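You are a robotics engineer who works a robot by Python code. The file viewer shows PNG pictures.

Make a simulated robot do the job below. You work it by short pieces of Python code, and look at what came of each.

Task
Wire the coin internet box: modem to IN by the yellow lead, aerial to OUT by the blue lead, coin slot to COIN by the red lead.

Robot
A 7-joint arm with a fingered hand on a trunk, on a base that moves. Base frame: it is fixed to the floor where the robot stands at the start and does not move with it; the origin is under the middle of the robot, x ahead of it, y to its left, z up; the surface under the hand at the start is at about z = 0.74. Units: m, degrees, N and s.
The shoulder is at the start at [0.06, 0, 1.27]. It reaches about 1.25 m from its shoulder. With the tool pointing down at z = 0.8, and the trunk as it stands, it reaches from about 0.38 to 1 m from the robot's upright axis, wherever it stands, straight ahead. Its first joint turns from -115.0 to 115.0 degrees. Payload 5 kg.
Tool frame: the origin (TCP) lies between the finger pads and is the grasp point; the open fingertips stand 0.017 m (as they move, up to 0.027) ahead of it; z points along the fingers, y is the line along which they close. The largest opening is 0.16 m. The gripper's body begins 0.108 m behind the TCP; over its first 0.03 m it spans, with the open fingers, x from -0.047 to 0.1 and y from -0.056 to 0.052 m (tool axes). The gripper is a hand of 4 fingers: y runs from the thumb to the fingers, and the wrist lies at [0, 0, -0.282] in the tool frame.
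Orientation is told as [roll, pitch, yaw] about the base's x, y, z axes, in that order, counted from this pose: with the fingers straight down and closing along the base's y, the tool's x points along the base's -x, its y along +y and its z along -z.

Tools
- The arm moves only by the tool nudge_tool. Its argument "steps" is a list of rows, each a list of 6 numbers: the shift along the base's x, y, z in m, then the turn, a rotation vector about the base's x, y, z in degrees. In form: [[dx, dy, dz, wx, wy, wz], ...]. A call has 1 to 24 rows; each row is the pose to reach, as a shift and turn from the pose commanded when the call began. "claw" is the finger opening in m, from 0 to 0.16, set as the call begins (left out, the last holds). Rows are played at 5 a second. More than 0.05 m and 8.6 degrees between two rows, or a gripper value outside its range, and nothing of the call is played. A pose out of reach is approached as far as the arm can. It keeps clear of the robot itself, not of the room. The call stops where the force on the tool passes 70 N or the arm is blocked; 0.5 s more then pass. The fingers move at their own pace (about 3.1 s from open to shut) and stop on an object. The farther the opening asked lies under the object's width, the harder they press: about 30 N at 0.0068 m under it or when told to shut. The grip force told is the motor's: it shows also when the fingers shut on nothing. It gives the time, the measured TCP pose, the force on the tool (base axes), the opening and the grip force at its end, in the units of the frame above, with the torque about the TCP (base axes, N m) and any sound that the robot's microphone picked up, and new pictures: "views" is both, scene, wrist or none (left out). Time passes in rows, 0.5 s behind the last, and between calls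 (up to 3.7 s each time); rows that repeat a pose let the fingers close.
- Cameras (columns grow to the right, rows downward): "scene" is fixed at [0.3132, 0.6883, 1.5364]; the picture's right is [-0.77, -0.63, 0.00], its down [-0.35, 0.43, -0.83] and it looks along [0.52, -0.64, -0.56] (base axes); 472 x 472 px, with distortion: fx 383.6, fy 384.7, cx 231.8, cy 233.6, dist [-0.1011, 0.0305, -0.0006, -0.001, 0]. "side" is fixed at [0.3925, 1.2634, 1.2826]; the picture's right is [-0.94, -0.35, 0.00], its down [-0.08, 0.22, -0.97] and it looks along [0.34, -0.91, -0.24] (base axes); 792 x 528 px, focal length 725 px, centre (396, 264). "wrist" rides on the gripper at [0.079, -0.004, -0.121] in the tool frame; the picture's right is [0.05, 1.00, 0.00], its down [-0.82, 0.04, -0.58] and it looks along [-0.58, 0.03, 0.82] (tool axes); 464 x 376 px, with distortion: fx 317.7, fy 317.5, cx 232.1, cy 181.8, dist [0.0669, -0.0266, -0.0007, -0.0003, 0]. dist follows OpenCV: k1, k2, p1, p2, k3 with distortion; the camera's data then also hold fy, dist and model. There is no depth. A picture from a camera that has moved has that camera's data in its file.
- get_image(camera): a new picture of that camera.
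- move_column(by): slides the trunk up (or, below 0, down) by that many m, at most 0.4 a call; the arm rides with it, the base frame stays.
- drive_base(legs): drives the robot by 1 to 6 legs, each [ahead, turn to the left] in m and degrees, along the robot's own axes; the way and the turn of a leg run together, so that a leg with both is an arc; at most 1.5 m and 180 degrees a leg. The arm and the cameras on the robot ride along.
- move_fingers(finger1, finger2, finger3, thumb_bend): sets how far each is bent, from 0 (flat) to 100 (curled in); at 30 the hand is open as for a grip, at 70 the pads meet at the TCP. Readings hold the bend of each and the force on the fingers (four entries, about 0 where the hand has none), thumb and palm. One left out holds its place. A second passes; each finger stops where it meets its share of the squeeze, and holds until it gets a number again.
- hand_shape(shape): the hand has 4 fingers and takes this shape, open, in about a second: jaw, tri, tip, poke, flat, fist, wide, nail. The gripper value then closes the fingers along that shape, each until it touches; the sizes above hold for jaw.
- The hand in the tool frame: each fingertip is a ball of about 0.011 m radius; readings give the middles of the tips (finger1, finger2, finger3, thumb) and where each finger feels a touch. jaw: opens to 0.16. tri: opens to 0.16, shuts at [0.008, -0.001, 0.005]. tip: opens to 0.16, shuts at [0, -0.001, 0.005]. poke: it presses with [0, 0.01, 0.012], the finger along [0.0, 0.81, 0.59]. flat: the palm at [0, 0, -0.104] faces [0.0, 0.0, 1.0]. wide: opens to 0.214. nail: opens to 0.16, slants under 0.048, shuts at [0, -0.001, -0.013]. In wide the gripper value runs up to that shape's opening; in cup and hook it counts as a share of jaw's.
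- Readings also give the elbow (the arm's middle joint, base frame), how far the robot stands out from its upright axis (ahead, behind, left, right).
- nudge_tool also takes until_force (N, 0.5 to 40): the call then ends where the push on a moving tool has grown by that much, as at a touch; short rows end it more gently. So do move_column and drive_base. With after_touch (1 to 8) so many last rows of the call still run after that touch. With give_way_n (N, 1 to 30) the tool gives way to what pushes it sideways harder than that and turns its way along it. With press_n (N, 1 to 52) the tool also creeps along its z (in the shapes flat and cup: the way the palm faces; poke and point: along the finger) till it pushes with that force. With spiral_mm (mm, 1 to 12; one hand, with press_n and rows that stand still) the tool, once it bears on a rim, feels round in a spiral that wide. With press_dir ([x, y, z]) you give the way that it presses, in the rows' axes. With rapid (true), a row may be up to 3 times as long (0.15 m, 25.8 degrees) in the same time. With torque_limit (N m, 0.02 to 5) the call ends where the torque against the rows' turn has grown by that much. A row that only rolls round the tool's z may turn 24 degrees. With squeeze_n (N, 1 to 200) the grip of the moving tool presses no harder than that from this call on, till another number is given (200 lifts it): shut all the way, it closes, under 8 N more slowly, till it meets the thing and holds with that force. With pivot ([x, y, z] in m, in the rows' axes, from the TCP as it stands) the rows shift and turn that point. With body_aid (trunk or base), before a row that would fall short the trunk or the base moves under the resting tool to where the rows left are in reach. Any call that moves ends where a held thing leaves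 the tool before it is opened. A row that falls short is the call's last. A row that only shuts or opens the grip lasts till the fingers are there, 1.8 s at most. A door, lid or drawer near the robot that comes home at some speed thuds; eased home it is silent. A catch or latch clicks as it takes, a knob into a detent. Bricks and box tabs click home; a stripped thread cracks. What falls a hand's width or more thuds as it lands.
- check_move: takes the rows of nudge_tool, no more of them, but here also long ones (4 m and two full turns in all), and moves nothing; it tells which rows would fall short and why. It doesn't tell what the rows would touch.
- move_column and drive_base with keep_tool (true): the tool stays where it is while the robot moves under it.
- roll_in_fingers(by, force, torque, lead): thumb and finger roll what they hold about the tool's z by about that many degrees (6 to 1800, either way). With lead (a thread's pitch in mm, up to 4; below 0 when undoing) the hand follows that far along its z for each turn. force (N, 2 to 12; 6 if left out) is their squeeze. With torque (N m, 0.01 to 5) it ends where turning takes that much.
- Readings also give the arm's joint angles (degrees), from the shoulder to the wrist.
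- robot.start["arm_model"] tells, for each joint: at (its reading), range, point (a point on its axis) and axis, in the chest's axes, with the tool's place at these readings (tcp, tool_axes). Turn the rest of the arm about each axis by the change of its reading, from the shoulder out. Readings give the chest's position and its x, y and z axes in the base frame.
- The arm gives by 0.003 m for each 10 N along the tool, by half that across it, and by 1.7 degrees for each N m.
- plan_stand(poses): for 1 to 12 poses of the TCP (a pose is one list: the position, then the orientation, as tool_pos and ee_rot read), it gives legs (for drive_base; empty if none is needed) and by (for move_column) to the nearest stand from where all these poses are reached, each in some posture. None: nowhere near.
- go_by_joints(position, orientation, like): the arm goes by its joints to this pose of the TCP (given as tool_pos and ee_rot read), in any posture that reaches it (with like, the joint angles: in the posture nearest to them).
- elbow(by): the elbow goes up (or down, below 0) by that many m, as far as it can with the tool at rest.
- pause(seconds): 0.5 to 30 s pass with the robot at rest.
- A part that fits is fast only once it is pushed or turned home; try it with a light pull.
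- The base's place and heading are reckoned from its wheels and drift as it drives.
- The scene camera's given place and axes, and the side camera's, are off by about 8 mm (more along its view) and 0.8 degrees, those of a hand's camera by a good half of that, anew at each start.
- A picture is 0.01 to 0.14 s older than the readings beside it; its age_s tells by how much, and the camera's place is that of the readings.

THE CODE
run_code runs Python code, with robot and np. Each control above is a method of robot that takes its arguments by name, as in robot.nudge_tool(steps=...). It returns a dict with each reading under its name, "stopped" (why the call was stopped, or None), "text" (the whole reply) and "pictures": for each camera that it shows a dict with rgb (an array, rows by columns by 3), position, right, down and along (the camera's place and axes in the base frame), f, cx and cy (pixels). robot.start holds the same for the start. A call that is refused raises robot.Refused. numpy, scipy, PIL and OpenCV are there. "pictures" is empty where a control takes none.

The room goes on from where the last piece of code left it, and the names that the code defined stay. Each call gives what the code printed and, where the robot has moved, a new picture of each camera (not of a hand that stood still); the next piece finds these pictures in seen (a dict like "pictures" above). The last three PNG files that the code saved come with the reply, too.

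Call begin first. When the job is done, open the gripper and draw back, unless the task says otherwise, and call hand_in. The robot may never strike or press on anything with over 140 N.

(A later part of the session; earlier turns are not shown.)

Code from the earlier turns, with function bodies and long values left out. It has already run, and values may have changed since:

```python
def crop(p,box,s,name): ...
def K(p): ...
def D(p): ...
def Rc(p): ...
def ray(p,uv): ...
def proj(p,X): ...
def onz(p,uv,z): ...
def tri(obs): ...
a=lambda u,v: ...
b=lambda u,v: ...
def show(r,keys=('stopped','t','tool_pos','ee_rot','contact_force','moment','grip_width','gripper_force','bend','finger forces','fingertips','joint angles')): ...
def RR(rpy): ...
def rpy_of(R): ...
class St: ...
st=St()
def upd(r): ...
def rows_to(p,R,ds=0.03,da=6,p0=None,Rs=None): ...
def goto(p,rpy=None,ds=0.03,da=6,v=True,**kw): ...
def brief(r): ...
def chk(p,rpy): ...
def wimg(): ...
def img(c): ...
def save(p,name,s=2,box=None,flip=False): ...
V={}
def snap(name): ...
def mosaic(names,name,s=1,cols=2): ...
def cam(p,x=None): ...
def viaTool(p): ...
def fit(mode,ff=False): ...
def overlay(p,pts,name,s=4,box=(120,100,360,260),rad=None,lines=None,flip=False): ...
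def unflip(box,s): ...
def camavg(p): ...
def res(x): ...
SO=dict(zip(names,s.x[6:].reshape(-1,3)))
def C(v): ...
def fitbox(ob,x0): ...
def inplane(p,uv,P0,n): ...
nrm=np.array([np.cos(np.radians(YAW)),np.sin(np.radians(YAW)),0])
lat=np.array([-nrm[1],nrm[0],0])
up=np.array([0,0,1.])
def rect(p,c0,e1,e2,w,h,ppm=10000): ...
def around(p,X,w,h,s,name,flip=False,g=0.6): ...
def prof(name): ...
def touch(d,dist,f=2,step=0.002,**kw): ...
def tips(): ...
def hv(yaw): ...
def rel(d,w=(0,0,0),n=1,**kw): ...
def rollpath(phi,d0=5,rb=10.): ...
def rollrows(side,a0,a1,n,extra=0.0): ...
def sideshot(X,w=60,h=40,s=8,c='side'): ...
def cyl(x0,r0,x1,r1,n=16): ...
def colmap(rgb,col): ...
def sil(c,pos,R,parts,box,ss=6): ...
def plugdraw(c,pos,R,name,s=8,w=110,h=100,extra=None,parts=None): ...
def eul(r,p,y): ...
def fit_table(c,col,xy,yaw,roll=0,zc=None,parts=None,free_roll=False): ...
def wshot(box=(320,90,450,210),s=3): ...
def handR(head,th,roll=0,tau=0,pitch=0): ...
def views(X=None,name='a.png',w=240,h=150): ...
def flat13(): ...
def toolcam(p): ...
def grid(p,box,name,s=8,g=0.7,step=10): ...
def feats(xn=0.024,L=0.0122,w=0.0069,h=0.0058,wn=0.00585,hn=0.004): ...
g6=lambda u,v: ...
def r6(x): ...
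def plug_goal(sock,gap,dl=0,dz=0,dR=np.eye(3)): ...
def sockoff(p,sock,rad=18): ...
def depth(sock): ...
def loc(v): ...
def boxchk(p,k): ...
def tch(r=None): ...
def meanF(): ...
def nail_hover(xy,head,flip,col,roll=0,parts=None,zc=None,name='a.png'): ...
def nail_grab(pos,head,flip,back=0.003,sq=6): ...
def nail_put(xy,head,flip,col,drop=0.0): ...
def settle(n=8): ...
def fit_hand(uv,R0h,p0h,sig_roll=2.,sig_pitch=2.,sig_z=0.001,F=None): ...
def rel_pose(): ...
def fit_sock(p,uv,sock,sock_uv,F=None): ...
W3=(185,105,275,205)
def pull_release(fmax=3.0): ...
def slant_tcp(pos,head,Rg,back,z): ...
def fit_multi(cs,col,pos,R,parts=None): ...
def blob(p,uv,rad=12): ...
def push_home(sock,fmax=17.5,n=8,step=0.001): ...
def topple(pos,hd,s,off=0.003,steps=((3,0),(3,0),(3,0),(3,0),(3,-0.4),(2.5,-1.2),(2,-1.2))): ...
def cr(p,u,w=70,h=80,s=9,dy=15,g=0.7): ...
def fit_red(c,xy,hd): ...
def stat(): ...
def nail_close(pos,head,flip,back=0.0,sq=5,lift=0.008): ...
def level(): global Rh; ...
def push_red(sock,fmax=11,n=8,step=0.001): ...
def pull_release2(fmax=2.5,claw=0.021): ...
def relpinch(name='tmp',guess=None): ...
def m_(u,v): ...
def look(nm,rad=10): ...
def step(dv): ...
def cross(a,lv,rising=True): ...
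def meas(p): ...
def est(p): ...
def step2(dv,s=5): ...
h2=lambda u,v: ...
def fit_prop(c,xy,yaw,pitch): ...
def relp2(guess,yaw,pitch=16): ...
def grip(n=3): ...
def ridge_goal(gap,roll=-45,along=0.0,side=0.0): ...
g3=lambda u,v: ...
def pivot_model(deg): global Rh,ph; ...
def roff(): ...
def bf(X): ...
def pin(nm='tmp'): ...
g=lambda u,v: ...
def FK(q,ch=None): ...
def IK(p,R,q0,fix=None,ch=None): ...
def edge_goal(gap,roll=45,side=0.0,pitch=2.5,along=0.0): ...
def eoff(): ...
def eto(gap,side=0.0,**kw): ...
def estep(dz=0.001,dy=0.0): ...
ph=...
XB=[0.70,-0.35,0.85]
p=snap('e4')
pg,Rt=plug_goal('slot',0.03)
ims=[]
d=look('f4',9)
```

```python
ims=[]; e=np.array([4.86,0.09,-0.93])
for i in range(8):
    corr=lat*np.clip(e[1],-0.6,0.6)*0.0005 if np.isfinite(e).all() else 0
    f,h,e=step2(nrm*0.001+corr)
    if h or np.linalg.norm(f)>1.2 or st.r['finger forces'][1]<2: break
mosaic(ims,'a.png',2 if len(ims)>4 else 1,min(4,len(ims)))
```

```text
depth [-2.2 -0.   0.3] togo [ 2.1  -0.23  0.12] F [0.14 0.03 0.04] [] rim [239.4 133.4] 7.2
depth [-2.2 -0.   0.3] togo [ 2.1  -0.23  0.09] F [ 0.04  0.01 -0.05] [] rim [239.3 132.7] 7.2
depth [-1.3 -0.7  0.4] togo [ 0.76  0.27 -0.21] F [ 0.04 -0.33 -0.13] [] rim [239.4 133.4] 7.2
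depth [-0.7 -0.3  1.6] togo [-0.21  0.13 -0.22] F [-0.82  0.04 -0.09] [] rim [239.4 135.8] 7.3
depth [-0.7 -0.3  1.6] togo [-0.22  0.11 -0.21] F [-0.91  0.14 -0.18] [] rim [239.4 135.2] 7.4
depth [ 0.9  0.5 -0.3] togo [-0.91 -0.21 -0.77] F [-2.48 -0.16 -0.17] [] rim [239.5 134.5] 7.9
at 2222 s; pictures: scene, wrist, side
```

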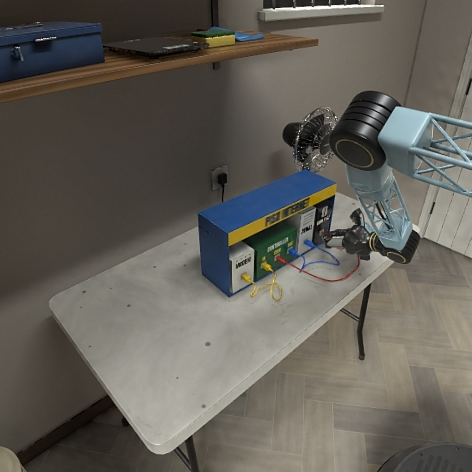

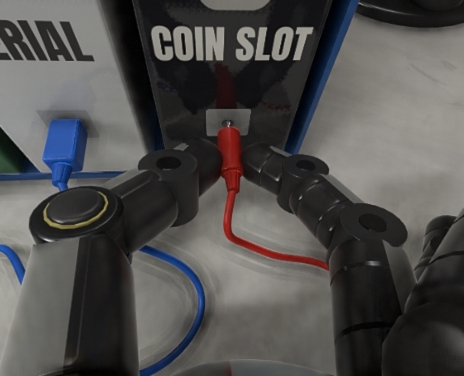

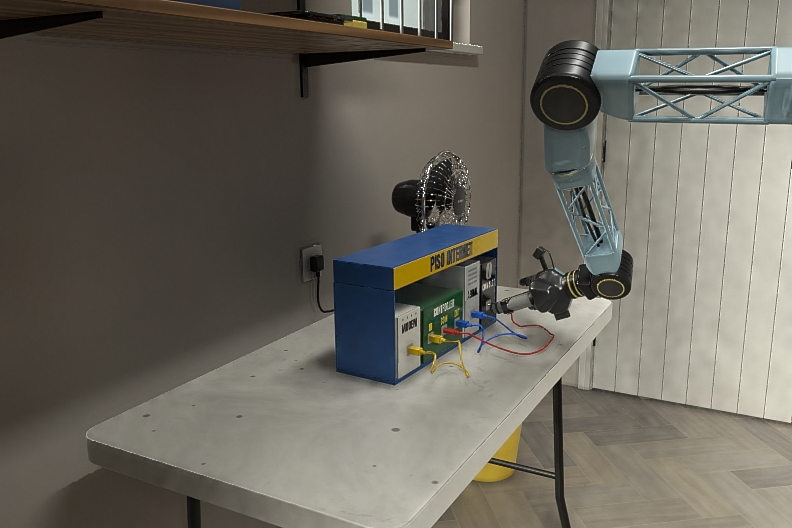

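```python
print(len(ims))
mosaic(ims,'a.png',1,6)
p=snap('f5'); grid(p,(200,100,256,150),'b.png',16,g=0.8); print(meas(p),meas(V['f4']))
FT,T=grip(2)
mosaic([sideshot(SO['slot'],40,40,14),sideshot(SO['slot'],30,30,18,'scene')],'c.png',1,2) if False else None
```

```text
6
[227.8311 108.1901  45.4618 239.6308 136.0417] [226.6079 100.5529  44.6271 239.3342 132.2222]
sep 30.7 tips [[0.1, 13.9, 6.6], [0.1, -16.7, 4.0]] touch [[-0.2, 5.9, 6.0], [0.4, -6.0, 4.7]] F [7.8 7.8] [8.0, 68.0, 8.0, 68.0] ext [-2.6  0.9 -0.4]
at 2224 s; pictures: scene, wrist, side, a.png, b.png
```

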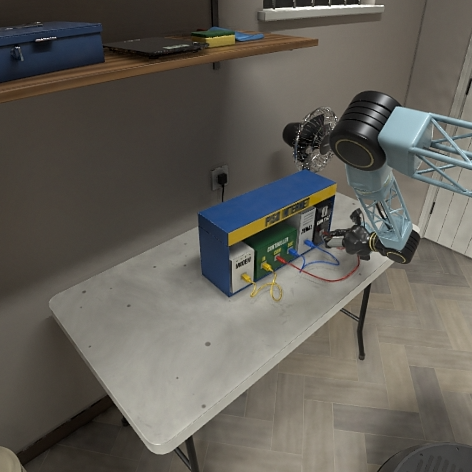

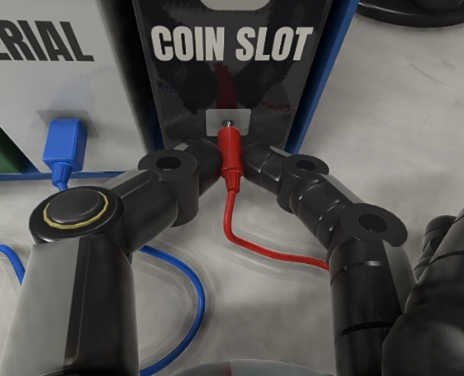

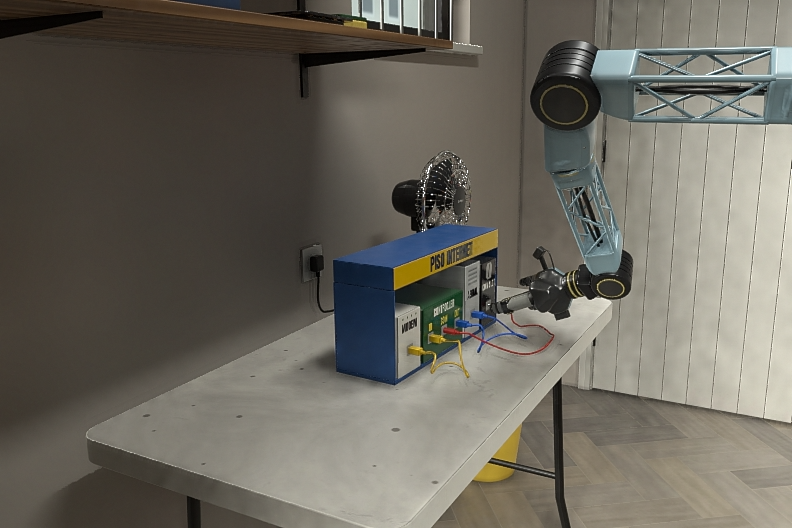

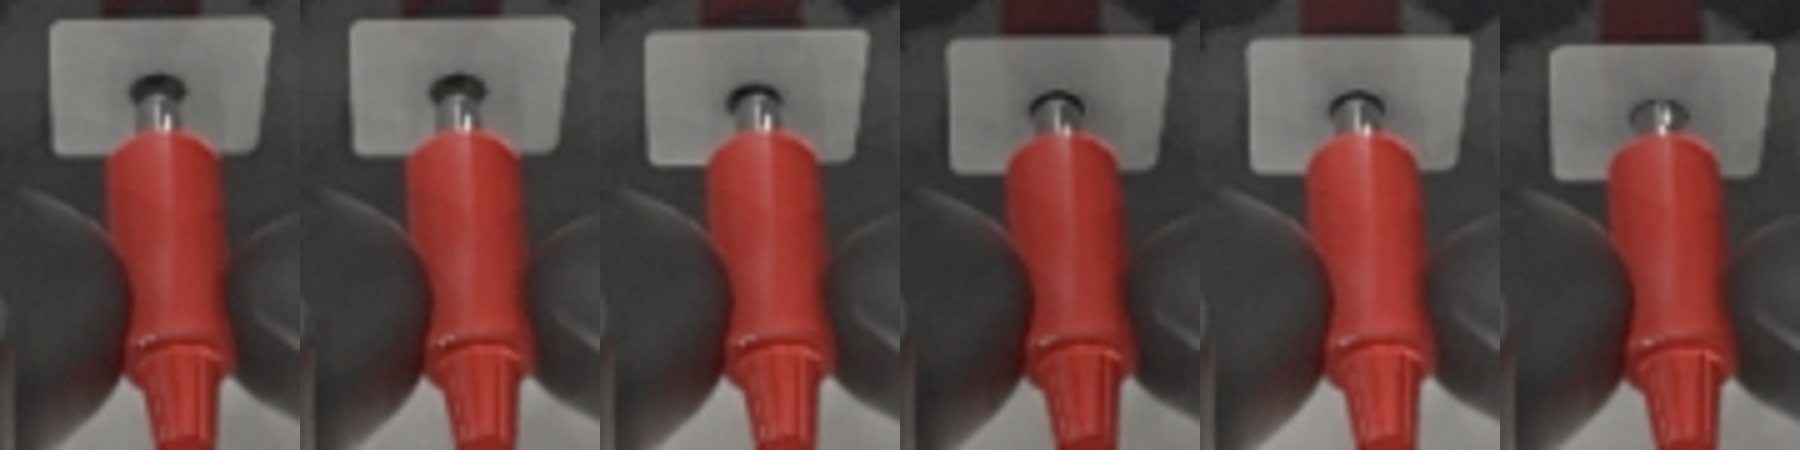

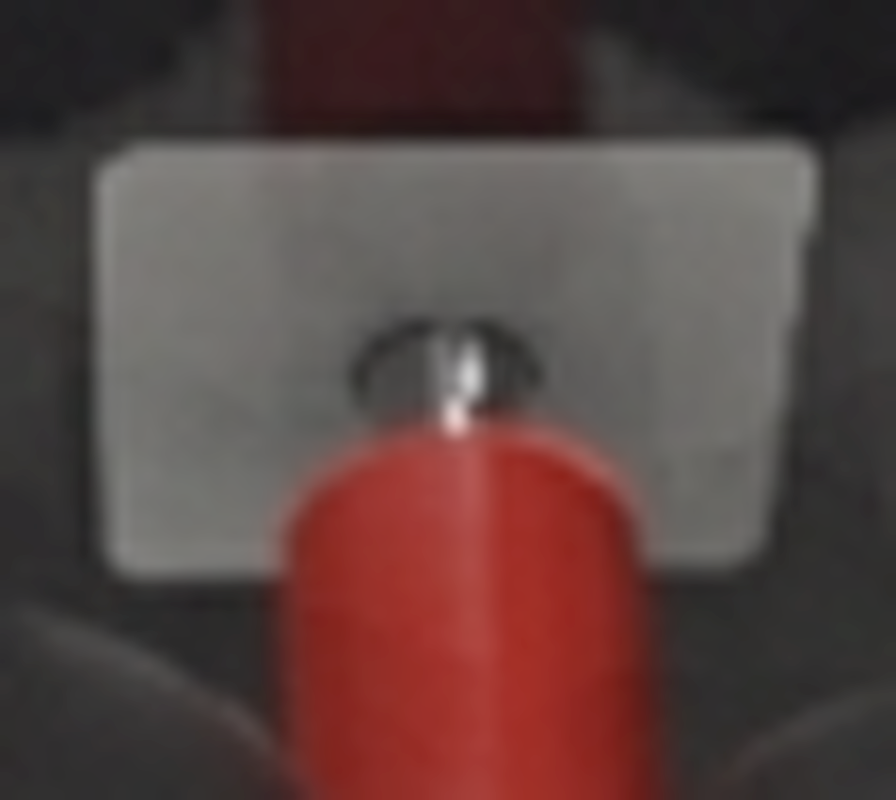

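```python
def rimv(p):
    f=p['rgb'].astype(float); red=f[...,0]-f[...,1]; pr=red[120:136,226:231].mean(1); return 120+cross(pr,(pr[-3:].mean()+pr[:3].mean())/2)
ims=[]; print(rimv(V['f5']))
for i in range(6):
    r=rel(nrm*0.001); h=[l for l in tch() if 'heard' in l]; f=meanF(); h+=[l for l in tch() if 'heard' in l]
    p=snap('tmp'); ims.append(cr(p,(226,140),60,90,5,10))
    try: m=meas(p).round(1)
    except Exception: m=None
    print(depth('slot'),f,h,st.r['finger forces'],'rim',round(rimv(p),2),m)
    if h or -f[0]>7 or abs(f[1])>2 or abs(f[2])>2 or st.r['finger forces'][1]<2: break
mosaic(ims,'a.png',1,len(ims))
```

```text
126.25879917184265
[1.4 1.3 0.6] [-3.19 -0.23 -0.05] [] [0.0, 8.0, 0.1, 0.1, 7.8, 0.0] rim 126.67 [227.9 110.1  45.5 239.7 136.2]
[1.7 1.3 0.3] [-3.48 -0.14 -0.47] [] [0.1, 8.1, 0.0, 0.0, 7.9, 0.0] rim 126.62 [228.  110.1  45.6 239.6 134. ]
[3.6 0.6 0.8] [-4.53  0.22  0.39] [] [0.0, 8.3, 0.0, 0.0, 8.1, 0.1] rim 126.62 [228.1 111.   45.9 239.7 134.4]
[3.1 0.  1.1] [-5.69 -0.14 -0.28] [] [0.1, 8.4, 0.1, 0.0, 8.2, 0.0] rim 127.31 [228.  112.6  45.8 239.7 135.4]
[ 3.4 -0.1  0.7] [-6.18  0.06 -0.3 ] [] [0.1, 8.5, 0.0, 0.0, 8.3, 0.0] rim 127.75 [228.  112.3  45.8 239.7 134. ]
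[ 5.3 -0.4  0.4] [-6.43 -0.31  0.12] [] [0.1, 8.6, 0.0, 0.0, 8.5, 0.0] rim 128.02 [228.  113.9  45.8 239.7 134.2]
at 2233 s; pictures: scene, wrist, side, a.png
```

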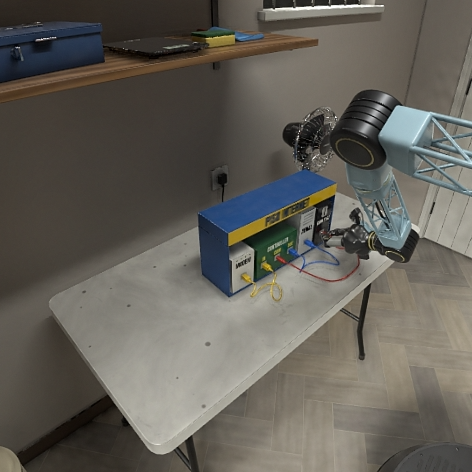

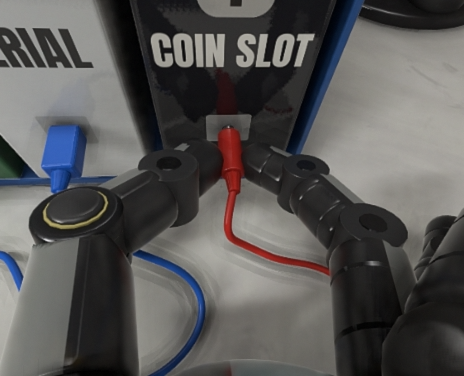

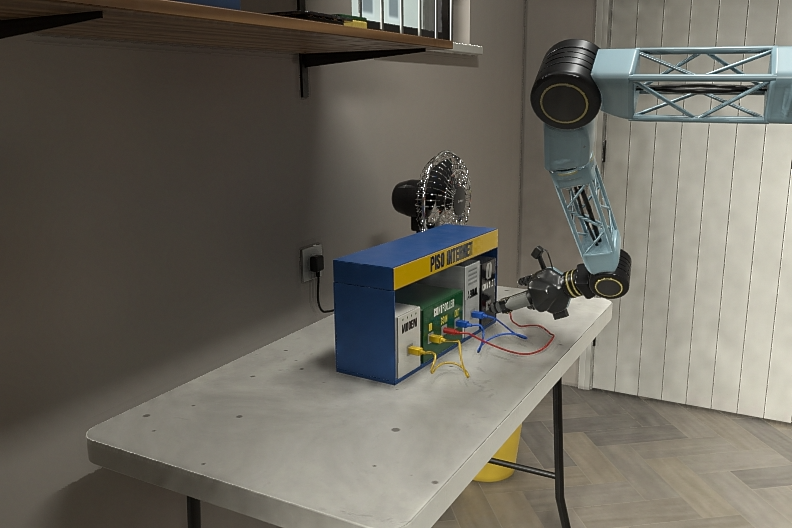

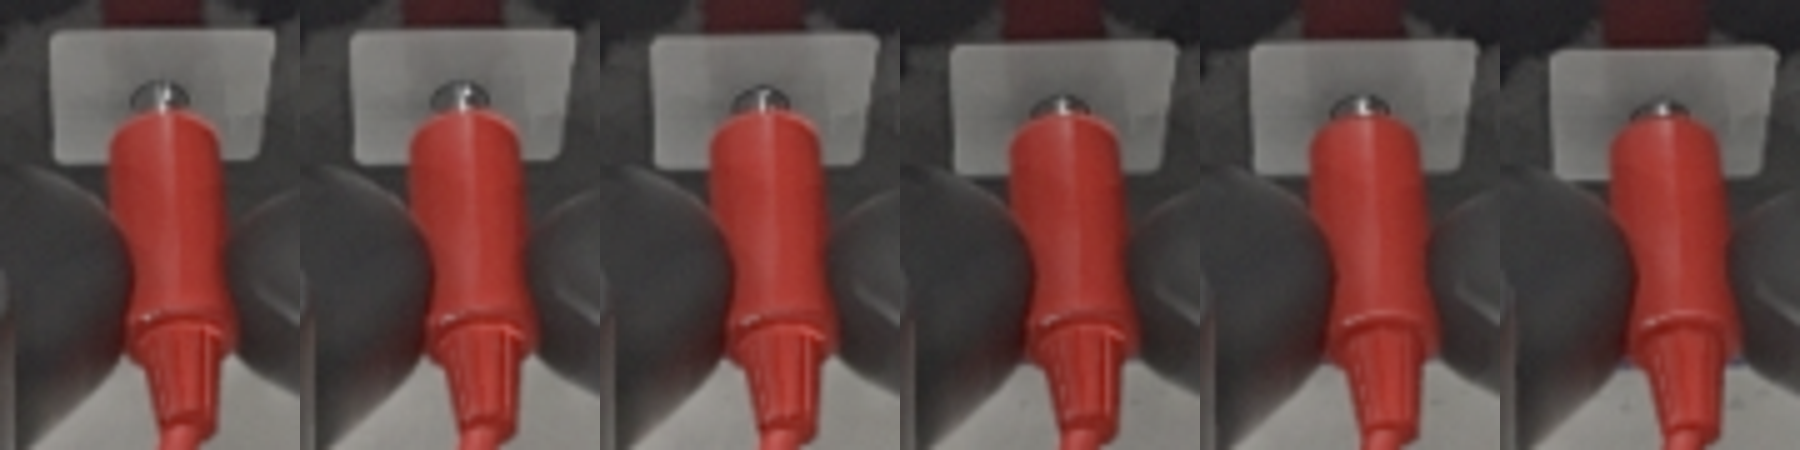

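```python
ims=[]
for i in range(8):
    r=rel(nrm*0.001); h=[l for l in tch() if 'heard' in l]; f=meanF(); h+=[l for l in tch() if 'heard' in l]
    p=snap('tmp'); h+=[l for l in tch() if 'heard' in l]; ims.append(cr(p,(226,140),60,90,5,10))
    try: m=meas(p).round(1)
    except Exception: m=None
    print(depth('slot'),f,h,st.r['finger forces'],'rim',round(rimv(p),2),m)
    if h or -f[0]>11 or abs(f[1])>2.5 or abs(f[2])>2.5 or st.r['finger forces'][1]<2 or rimv(p)>131: break
mosaic(ims,'a.png',1,min(6,len(ims)))
```

```text
[ 5.8 -0.4 -0.1] [-8.52 -0.01  0.24] [] [0.1, 8.9, 0.0, 0.0, 8.7, 0.1] rim 127.54 [228.  114.   45.8 239.7 134.4]
[4.8 0.7 1.4] [-8.83 -0.22 -0.61] [] [0.0, 8.9, 0.0, 0.0, 8.8, 0.0] rim 128.0 [228.  114.9  45.7 239.8 135.7]
[6.6 1.3 0.4] [-10.95   0.09  -0.17] [] [0.0, 9.3, 0.0, 0.0, 9.4, 0.0] rim 128.33 [228.  115.5  45.7 239.7 134.3]
[7.1 1.5 0.8] [-11.24  -0.23  -0.41] [] [0.0, 9.2, 0.1, 0.1, 9.6, 0.1] rim 129.39 [228.1 116.5  45.8 239.9 134.2]
at 2240 s; pictures: scene, wrist, side, a.png
```

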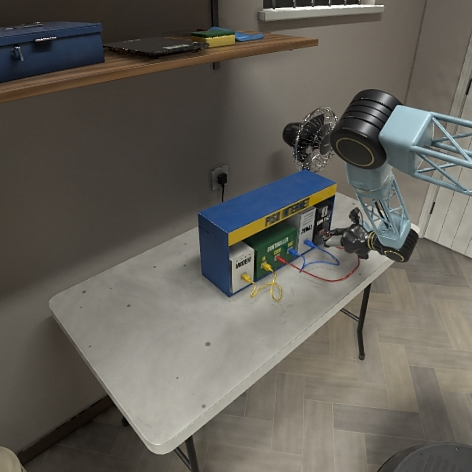

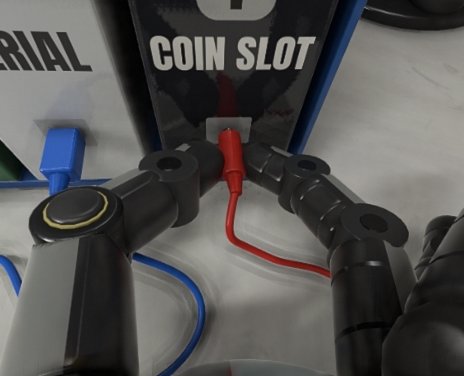

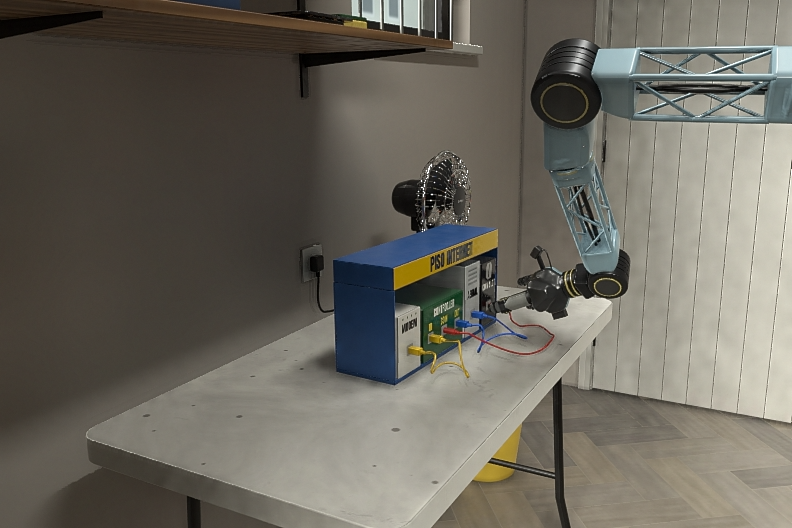

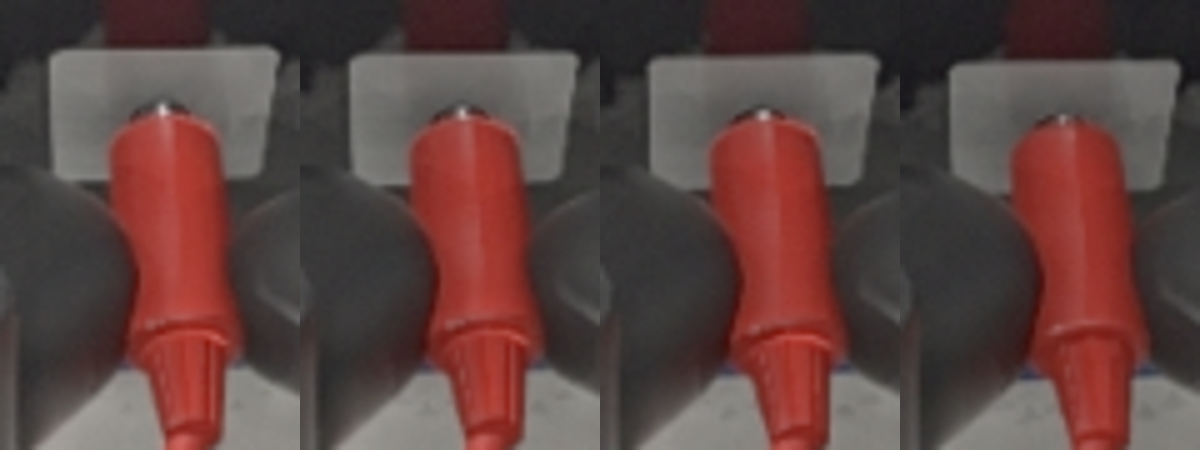

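```python
rs=[upd(robot.pause(seconds=0.5)) for i in range(4)]
M=np.mean([r['moment'] for r in rs],0); F=np.mean([r['mean force'] for r in rs],0); print('F',loc(F),'M',loc(M))
print('expected M from a force on the plug axis',loc(np.cross(st.R@ph,F)))
FT,T=grip(3)
p=snap('f6'); grid(p,(190,100,270,200),'b.png',9,g=0.7); print(rimv(p),meas(p))
rel(-nrm*0.0025,n=3); print(meanF()); p=snap('f7'); print(depth('slot'),rimv(p),meas(p)); FT,T=grip(2)
mosaic([cr(V[k],(226,140),60,90,6,10) for k in ('f6','f7')],'a.png',1,2)
```

```text
F [-11.55   0.04  -0.2 ] M [-0.    0.05  0.01]
expected M from a force on the plug axis [0.   0.03 0.  ]
sep 30.2 tips [[0.1, 13.9, 6.6], [-0.3, -16.1, 3.4]] touch [[0.0, 5.8, 5.9], [-0.2, -6.3, 5.3]] F [9.2 9.7] [8.0, 68.0, 8.0, 68.0] ext [-11.    2.4  -0.3]
129.33333333333334 [228.0856 116.6278  45.8248 239.9222 134.2   ]
[-6.82 -0.21  0.71]
[6.8 1.3 0.2] 127.584388185654 [228.0424 115.5297  45.7513 239.6173 133.7812]
sep 30.2 tips [[0.1, 13.9, 6.6], [-0.3, -16.1, 3.4]] touch [[-0.4, 6.0, 5.6], [-0.4, -6.1, 4.9]] F [8.8 9. ] [8.0, 68.0, 8.0, 68.0] ext [-7.   1.3  0.1]
at 2247 s; pictures: scene, wrist, side, b.png, a.png
```

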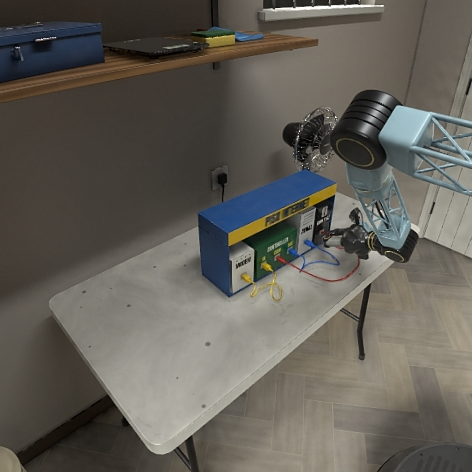

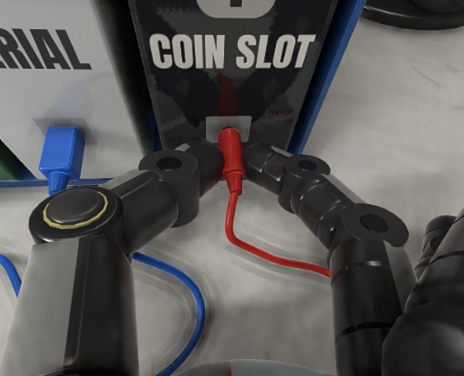

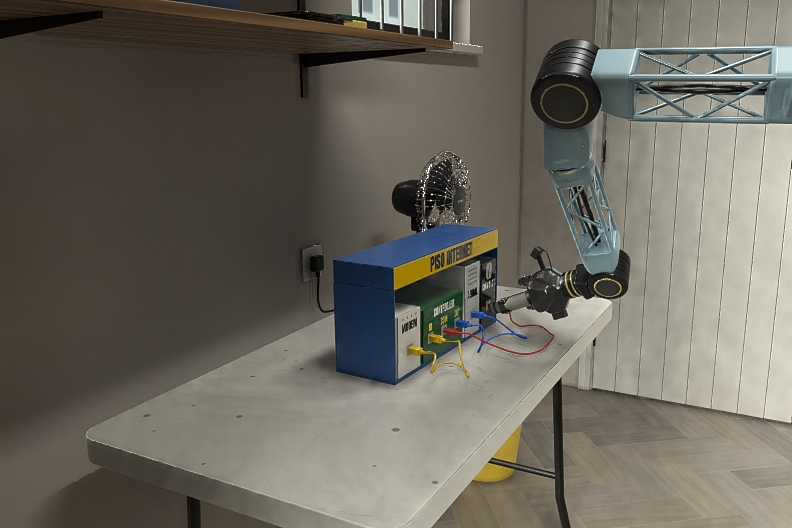

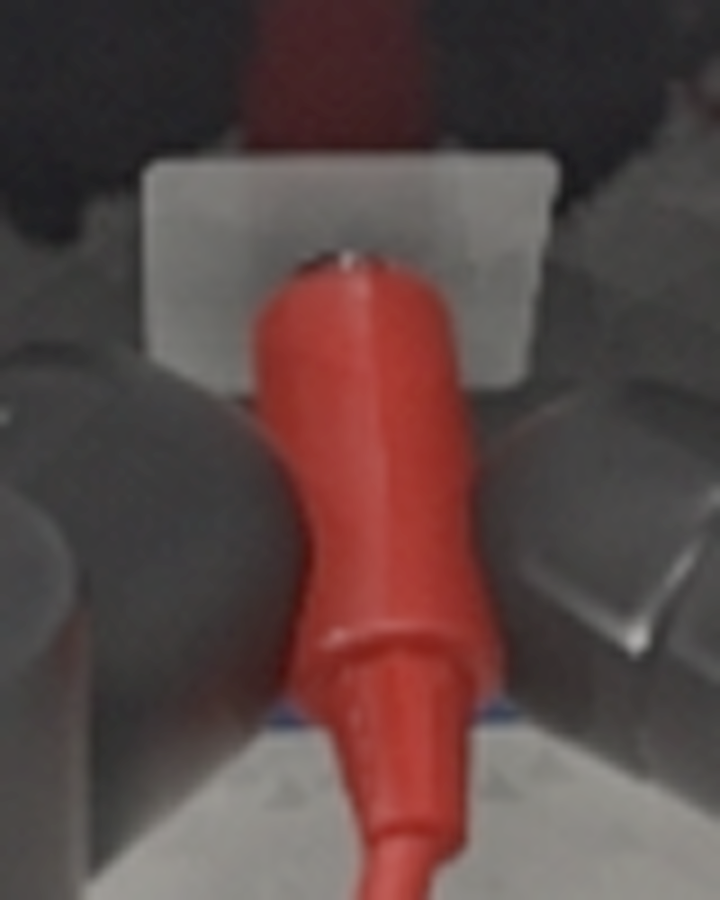

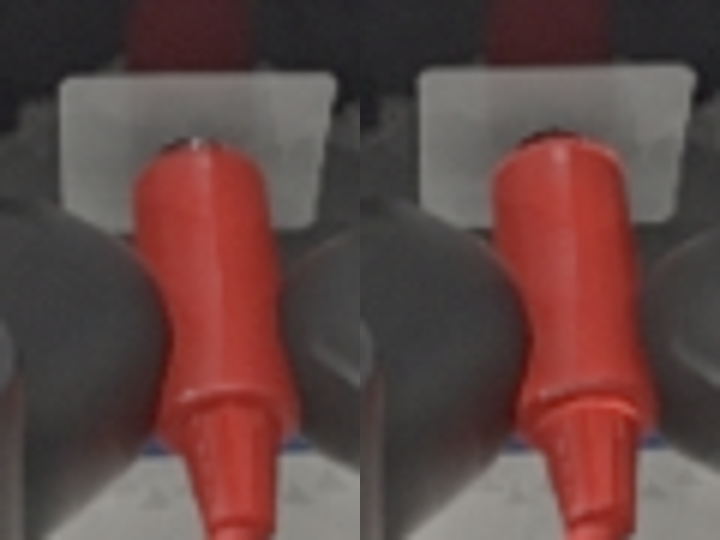

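```python
rel(-nrm*0.001); print(meanF())
upd(robot.nudge_tool(steps=[[0]*6]*6,claw=0,squeeze_n=20)); FT,T=grip(3); print(st.r['gripper_force'],st.r['grip_width'],st.r['finger forces'],loc(st.r['mean force']))
p=snap('f8'); print(depth('slot'),rimv(p),meas(p))
mosaic([cr(V[k],(226,140),60,90,6,10) for k in ('f7','f8')],'a.png',1,2)
```

```text
[-5.69  0.39 -0.63]
sep 29.7 tips [[0.0, 14.4, 6.4], [0.8, -15.0, 2.4]] touch [[0.2, 6.0, 6.2], [0.2, -5.7, 3.7]] F [18.7 19.4] [26.0, 69.0, 24.0, 68.0] ext [-4.1  1.6 -0.6]
20.1 0.0072 [0.0, 18.8, 0.1, 0.0, 19.4, 0.0] [-4.34  0.71 -0.63]
[7.2 1.1 0.7] 129.03954802259886 [227.339  116.4351  46.0267 239.5924 135.3125]
at 2251 s; pictures: scene, wrist, side, a.png
```

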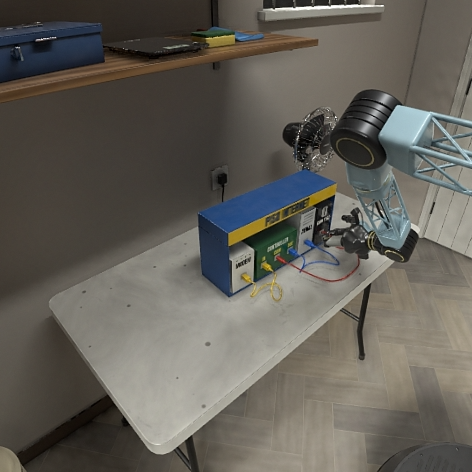

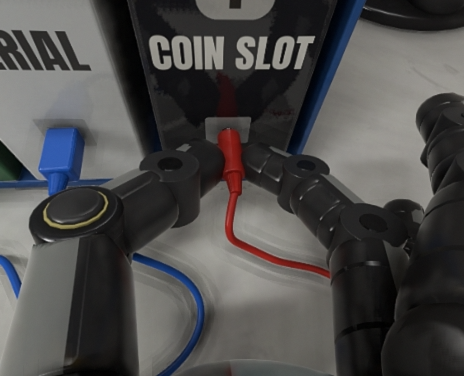

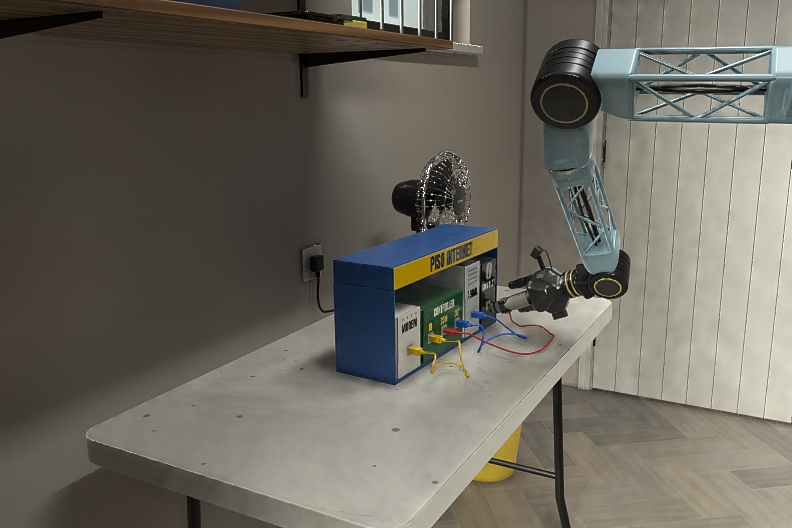

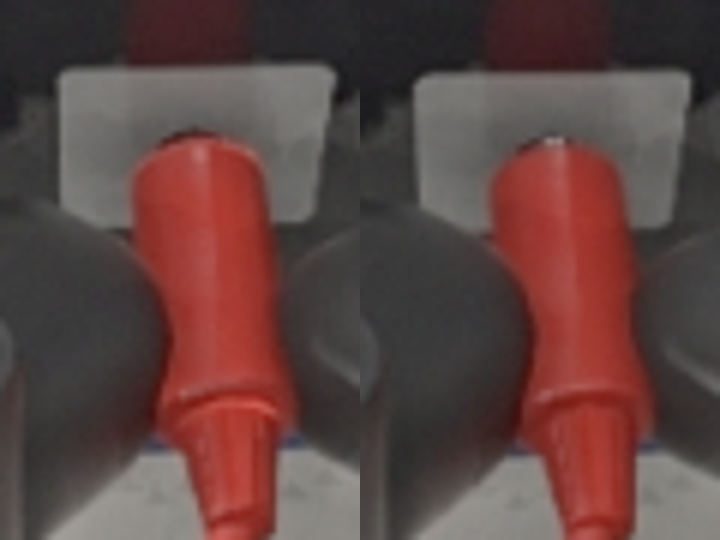

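```python
ims=[]
rel(lat*0.001-up*0.0003); print(meanF())
for i in range(10):
    r=rel(nrm*0.001); h=[l for l in tch() if 'heard' in l]; f=meanF(); h+=[l for l in tch() if 'heard' in l]
    p=snap('tmp'); h+=[l for l in tch() if 'heard' in l]; ims.append(cr(p,(226,140),60,90,5,10))
    try: m=meas(p).round(1)
    except Exception: m=np.zeros(5)
    print(depth('slot'),f,h,st.r['finger forces'],'rim',round(rimv(p),2),'rim-top',round(rimv(p)-m[1],1),m[:3])
    if h or -f[0]>14 or abs(f[1])>2.5 or abs(f[2])>2.5 or st.r['finger forces'][1]<2 or rimv(p)>133: break
mosaic(ims,'a.png',1,min(5,len(ims)))
```

```text
[-4.74 -0.56  0.03]
[ 7.1  0.5 -0.5] [-5.9  -0.99 -0.2 ] [] [0.1, 20.0, 0.0, 0.0, 19.0, 0.0] rim 128.6 rim-top 12.1 [228.8 116.5  46. ]
[7.9 0.  1.5] [-8.25 -0.56 -0.43] [] [0.0, 20.3, 0.0, 0.1, 19.8, 0.0] rim 129.62 rim-top 11.7 [228.5 117.9  46.1]
[ 8.3 -0.1  1.3] [-8.89 -0.35 -0.23] [] [0.1, 20.1, 0.1, 0.0, 20.1, 0.0] rim 129.07 rim-top 10.7 [228.3 118.4  46. ]
[ 9.   0.1 -0.8] [-8.91  0.24 -0.11] [] [0.1, 20.1, 0.1, 0.0, 20.3, 0.0] rim 129.02 rim-top 9.3 [228.3 119.7  46. ]
[11.   0.6 -0.2] [-8.97 -0.8  -0.59] ['heard: snap'] [0.1, 20.5, 0.0, 0.1, 19.8, 0.0] rim 129.83 rim-top 8.6 [229.3 121.2  45.8]
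at 2260 s; pictures: scene, wrist, side, a.png
```

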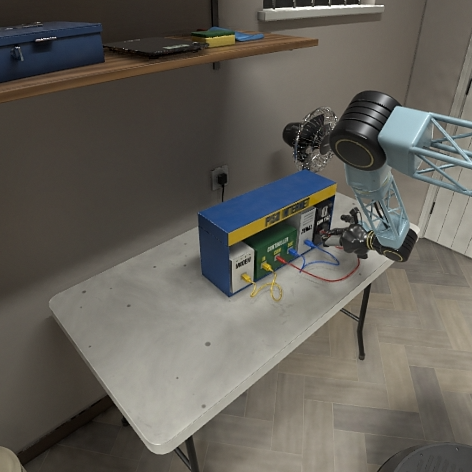

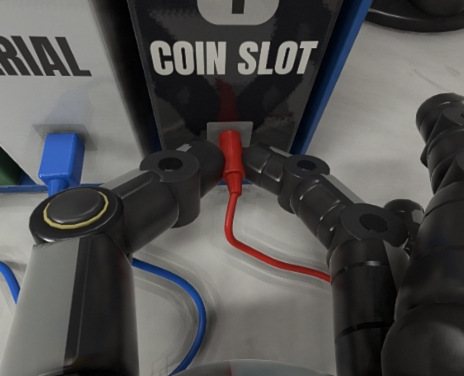

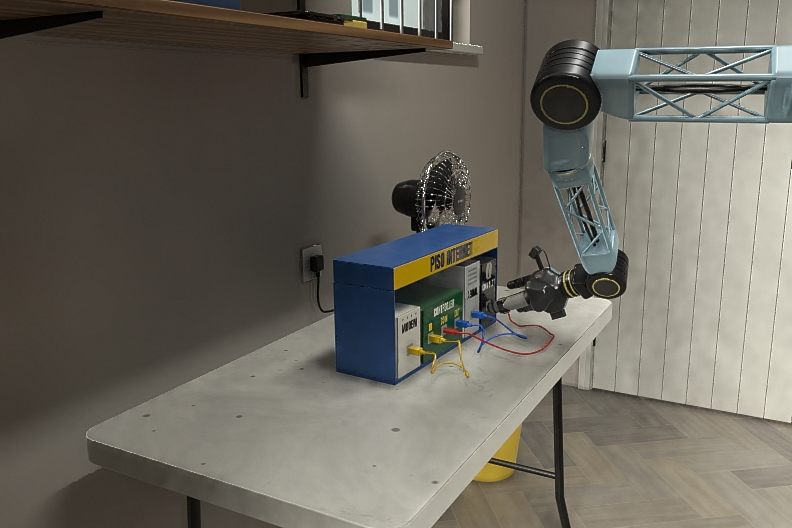

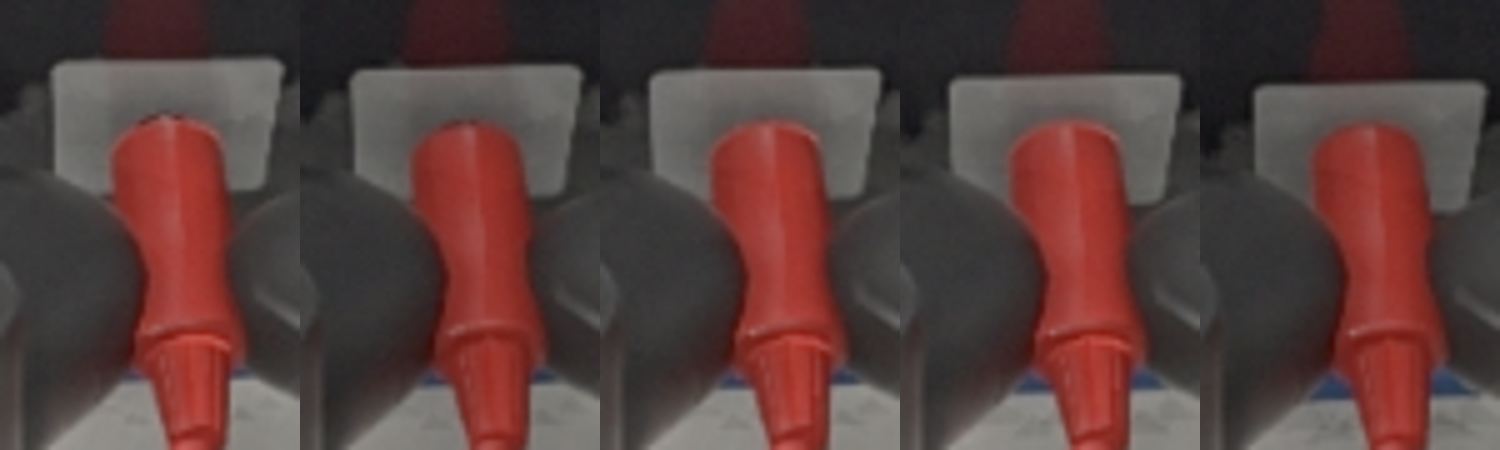

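```python
ims=[]
for i in range(5):
    r=rel(nrm*0.001); h=[l for l in tch() if 'heard' in l]; f=meanF(); h+=[l for l in tch() if 'heard' in l]
    p=snap('tmp'); ims.append(cr(p,(226,140),60,90,5,10))
    try: m=meas(p).round(1)
    except Exception: m=np.zeros(5)
    print(depth('slot'),f,h,st.r['finger forces'],'rim',round(rimv(p),2),'rim-top',round(rimv(p)-m[1],1),m[:3],tch()[0][:90])
    if -f[0]>12 or abs(f[1])>2.5 or abs(f[2])>2.5: break
mosaic(ims,'a.png',1,min(5,len(ims)))
```

```text
[11.2 -0.   0.4] [-8.73 -0.39 -0.25] [] [0.0, 20.4, 0.0, 0.1, 20.0, 0.0] rim 129.17 rim-top 7.2 [227.6 122.   42.6] mean force: [-8.7, 1.26, -0.28]
[11.6 -0.   0.4] [-9.81  0.11  0.07] [] [0.0, 20.4, 0.0, 0.1, 20.4, 0.0] rim 129.25 rim-top 6.7 [227.  122.6  41.4] mean force: [-9.71, 1.72, -0.05]
[12.2  0.6  0.6] [-10.74  -1.44  -1.85] [] [0.0, 21.0, 0.0, 0.1, 20.1, 0.1] rim 129.78 rim-top 6.5 [228.  123.3  43. ] mean force: [-11.23, 1.77, -1.71]
[12.3  0.7  0.7] [-12.65  -0.47  -2.32] [] [0.0, 21.3, 0.0, 0.0, 21.2, 0.0] rim 130.0 rim-top 6.4 [  inf 123.6   inf] mean force: [-13.07, 2.4, -2.26]
at 2266 s; pictures: scene, wrist, side, a.png
```

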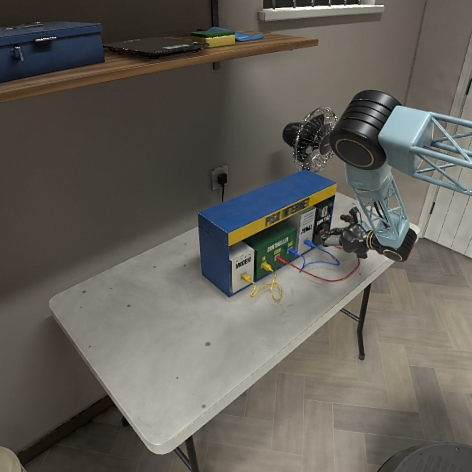

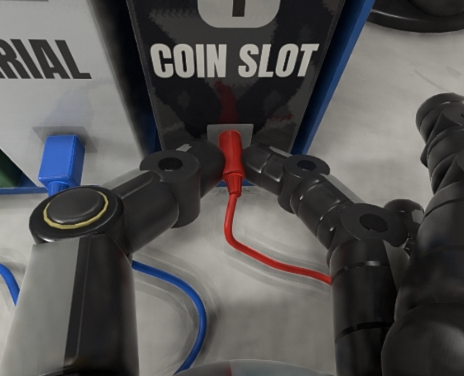

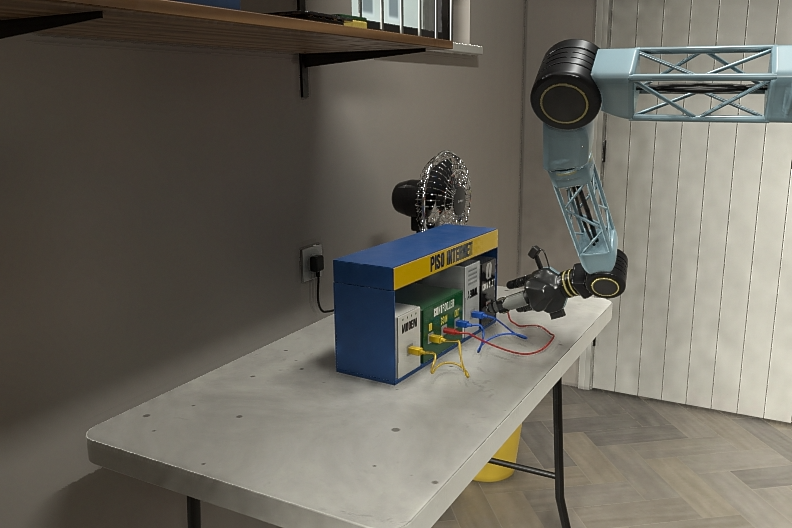

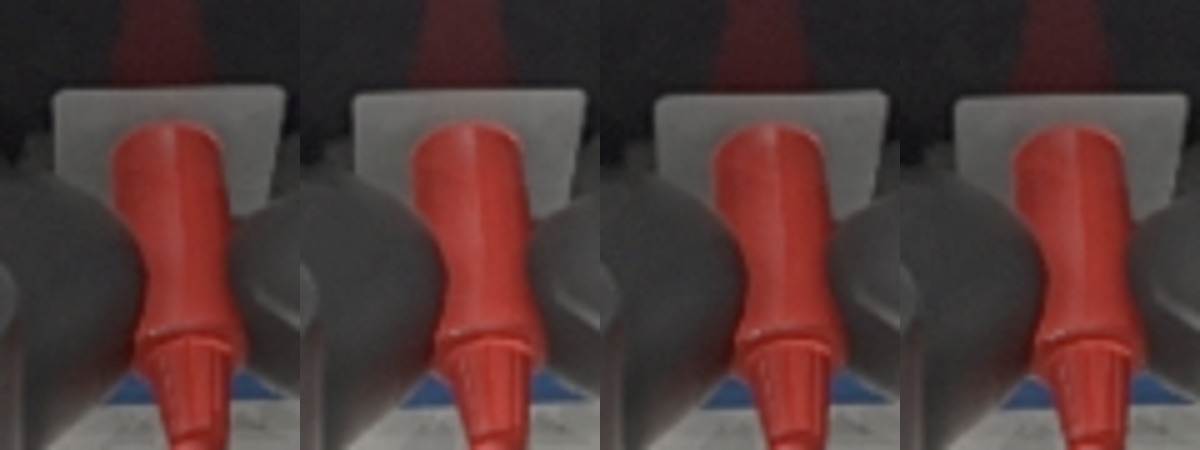

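```python
p0=st.p.copy(); ims=[]
for i in range(12):
    rel(-nrm*0.001); h=[l for l in tch() if 'heard' in l]; f=meanF(); h+=[l for l in tch() if 'heard' in l]; p=snap('tmp')
    try: m=meas(p).round(1)
    except Exception: m=np.zeros(5)
    print(round((st.p-p0)@nrm*1000,1),f,h,'rim-top',round(rimv(p)-m[1],1))
    if f[0]>2.2: break
ims.append(cr(p,(226,140),60,90,5,10))
rel(nrm*0.0025,n=3); print(meanF()); p=snap('tmp'); ims.append(cr(p,(226,140),60,90,5,10)); mosaic(ims,'a.png',1,2)
```

```text
-0.2 [-10.2    0.08  -2.48] [] rim-top 6.9
-0.2 [-8.45 -0.94 -1.01] [] rim-top 6.6
-0.3 [-7.42 -0.31 -2.67] [] rim-top 6.7
-0.5 [-4.56 -0.32 -2.69] [] rim-top 7.0
-0.5 [-3.85 -0.37 -2.37] [] rim-top 7.1
-0.7 [-2.69 -1.2  -0.81] [] rim-top 6.6
-1.5 [ 0.5  -1.76 -0.15] [] rim-top 7.5
-2.0 [ 1.79 -1.81 -1.4 ] [] rim-top 7.3
-2.3 [ 4.12 -2.41 -0.37] [] rim-top 6.7
[-2.34 -0.05 -2.23]
at 2282 s; pictures: scene, wrist, side, a.png
```

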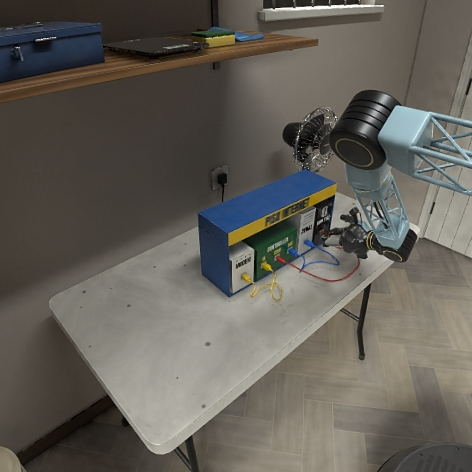

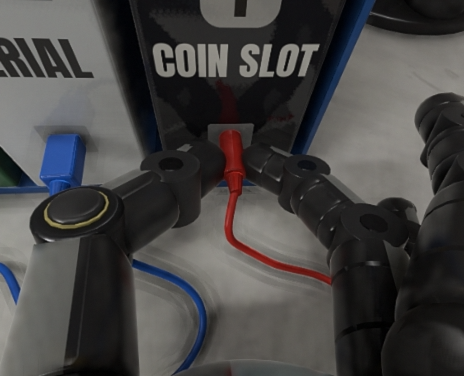

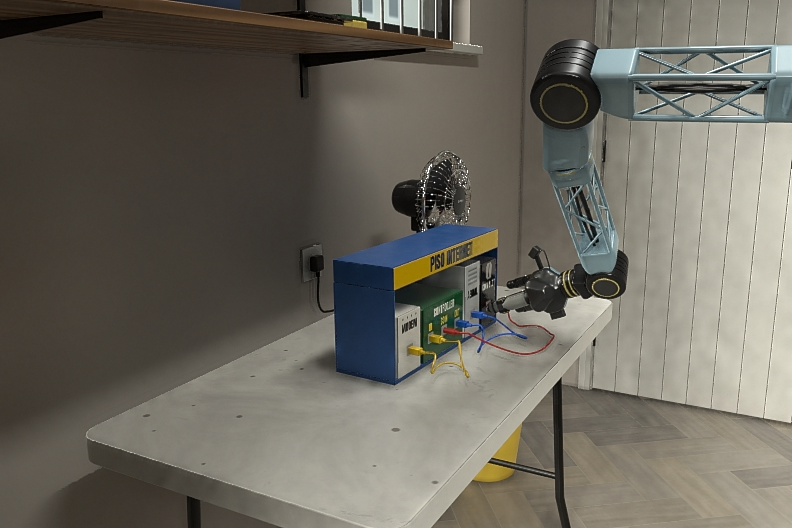

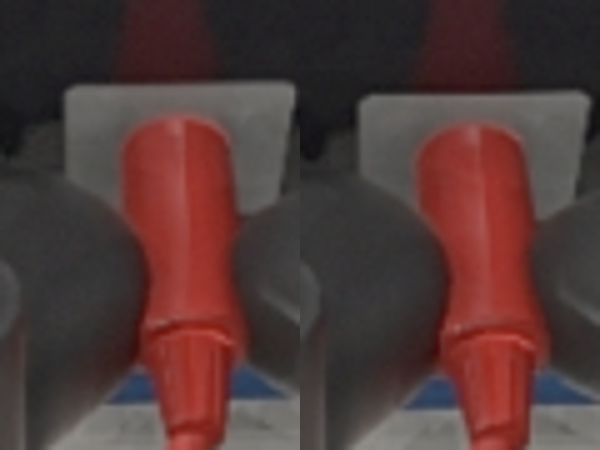

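```python
rel(-nrm*0.001); print(meanF())
ims=[]
upd(robot.nudge_tool(steps=[[0]*6]*8,claw=0.021)); stat(); print(tch()); ims.append(wshot(W3,4))
rel(-nrm*0.022+up*0.012,n=6,until_force=3); stat(); ims.append(wshot(W3,4))
rel(-nrm*0.02+up*0.03,n=5,until_force=3); stat(); ims.append(wshot(W3,4)); mosaic(ims,'a.png',1,3)
```

```text
[-0.09 -1.81 -0.62]
2285.7 None [ 0.748 -0.345  0.802] 0.0223 [0.1, 0.0, 0.0, 0.1, 0.1, 0.1] ]
['mean force: [-0.12, -0.19, 0.06]']
2287.4 None [ 0.727 -0.341  0.814] 0.0223 [0.0, 0.0, 0.1, 0.1, 0.0, 0.0] ]
2289.4 None [ 0.708 -0.338  0.846] 0.0223 [0.0, 0.0, 0.0, 0.0, 0.1, 0.1] ]
at 2289 s; pictures: scene, wrist, side, a.png
```

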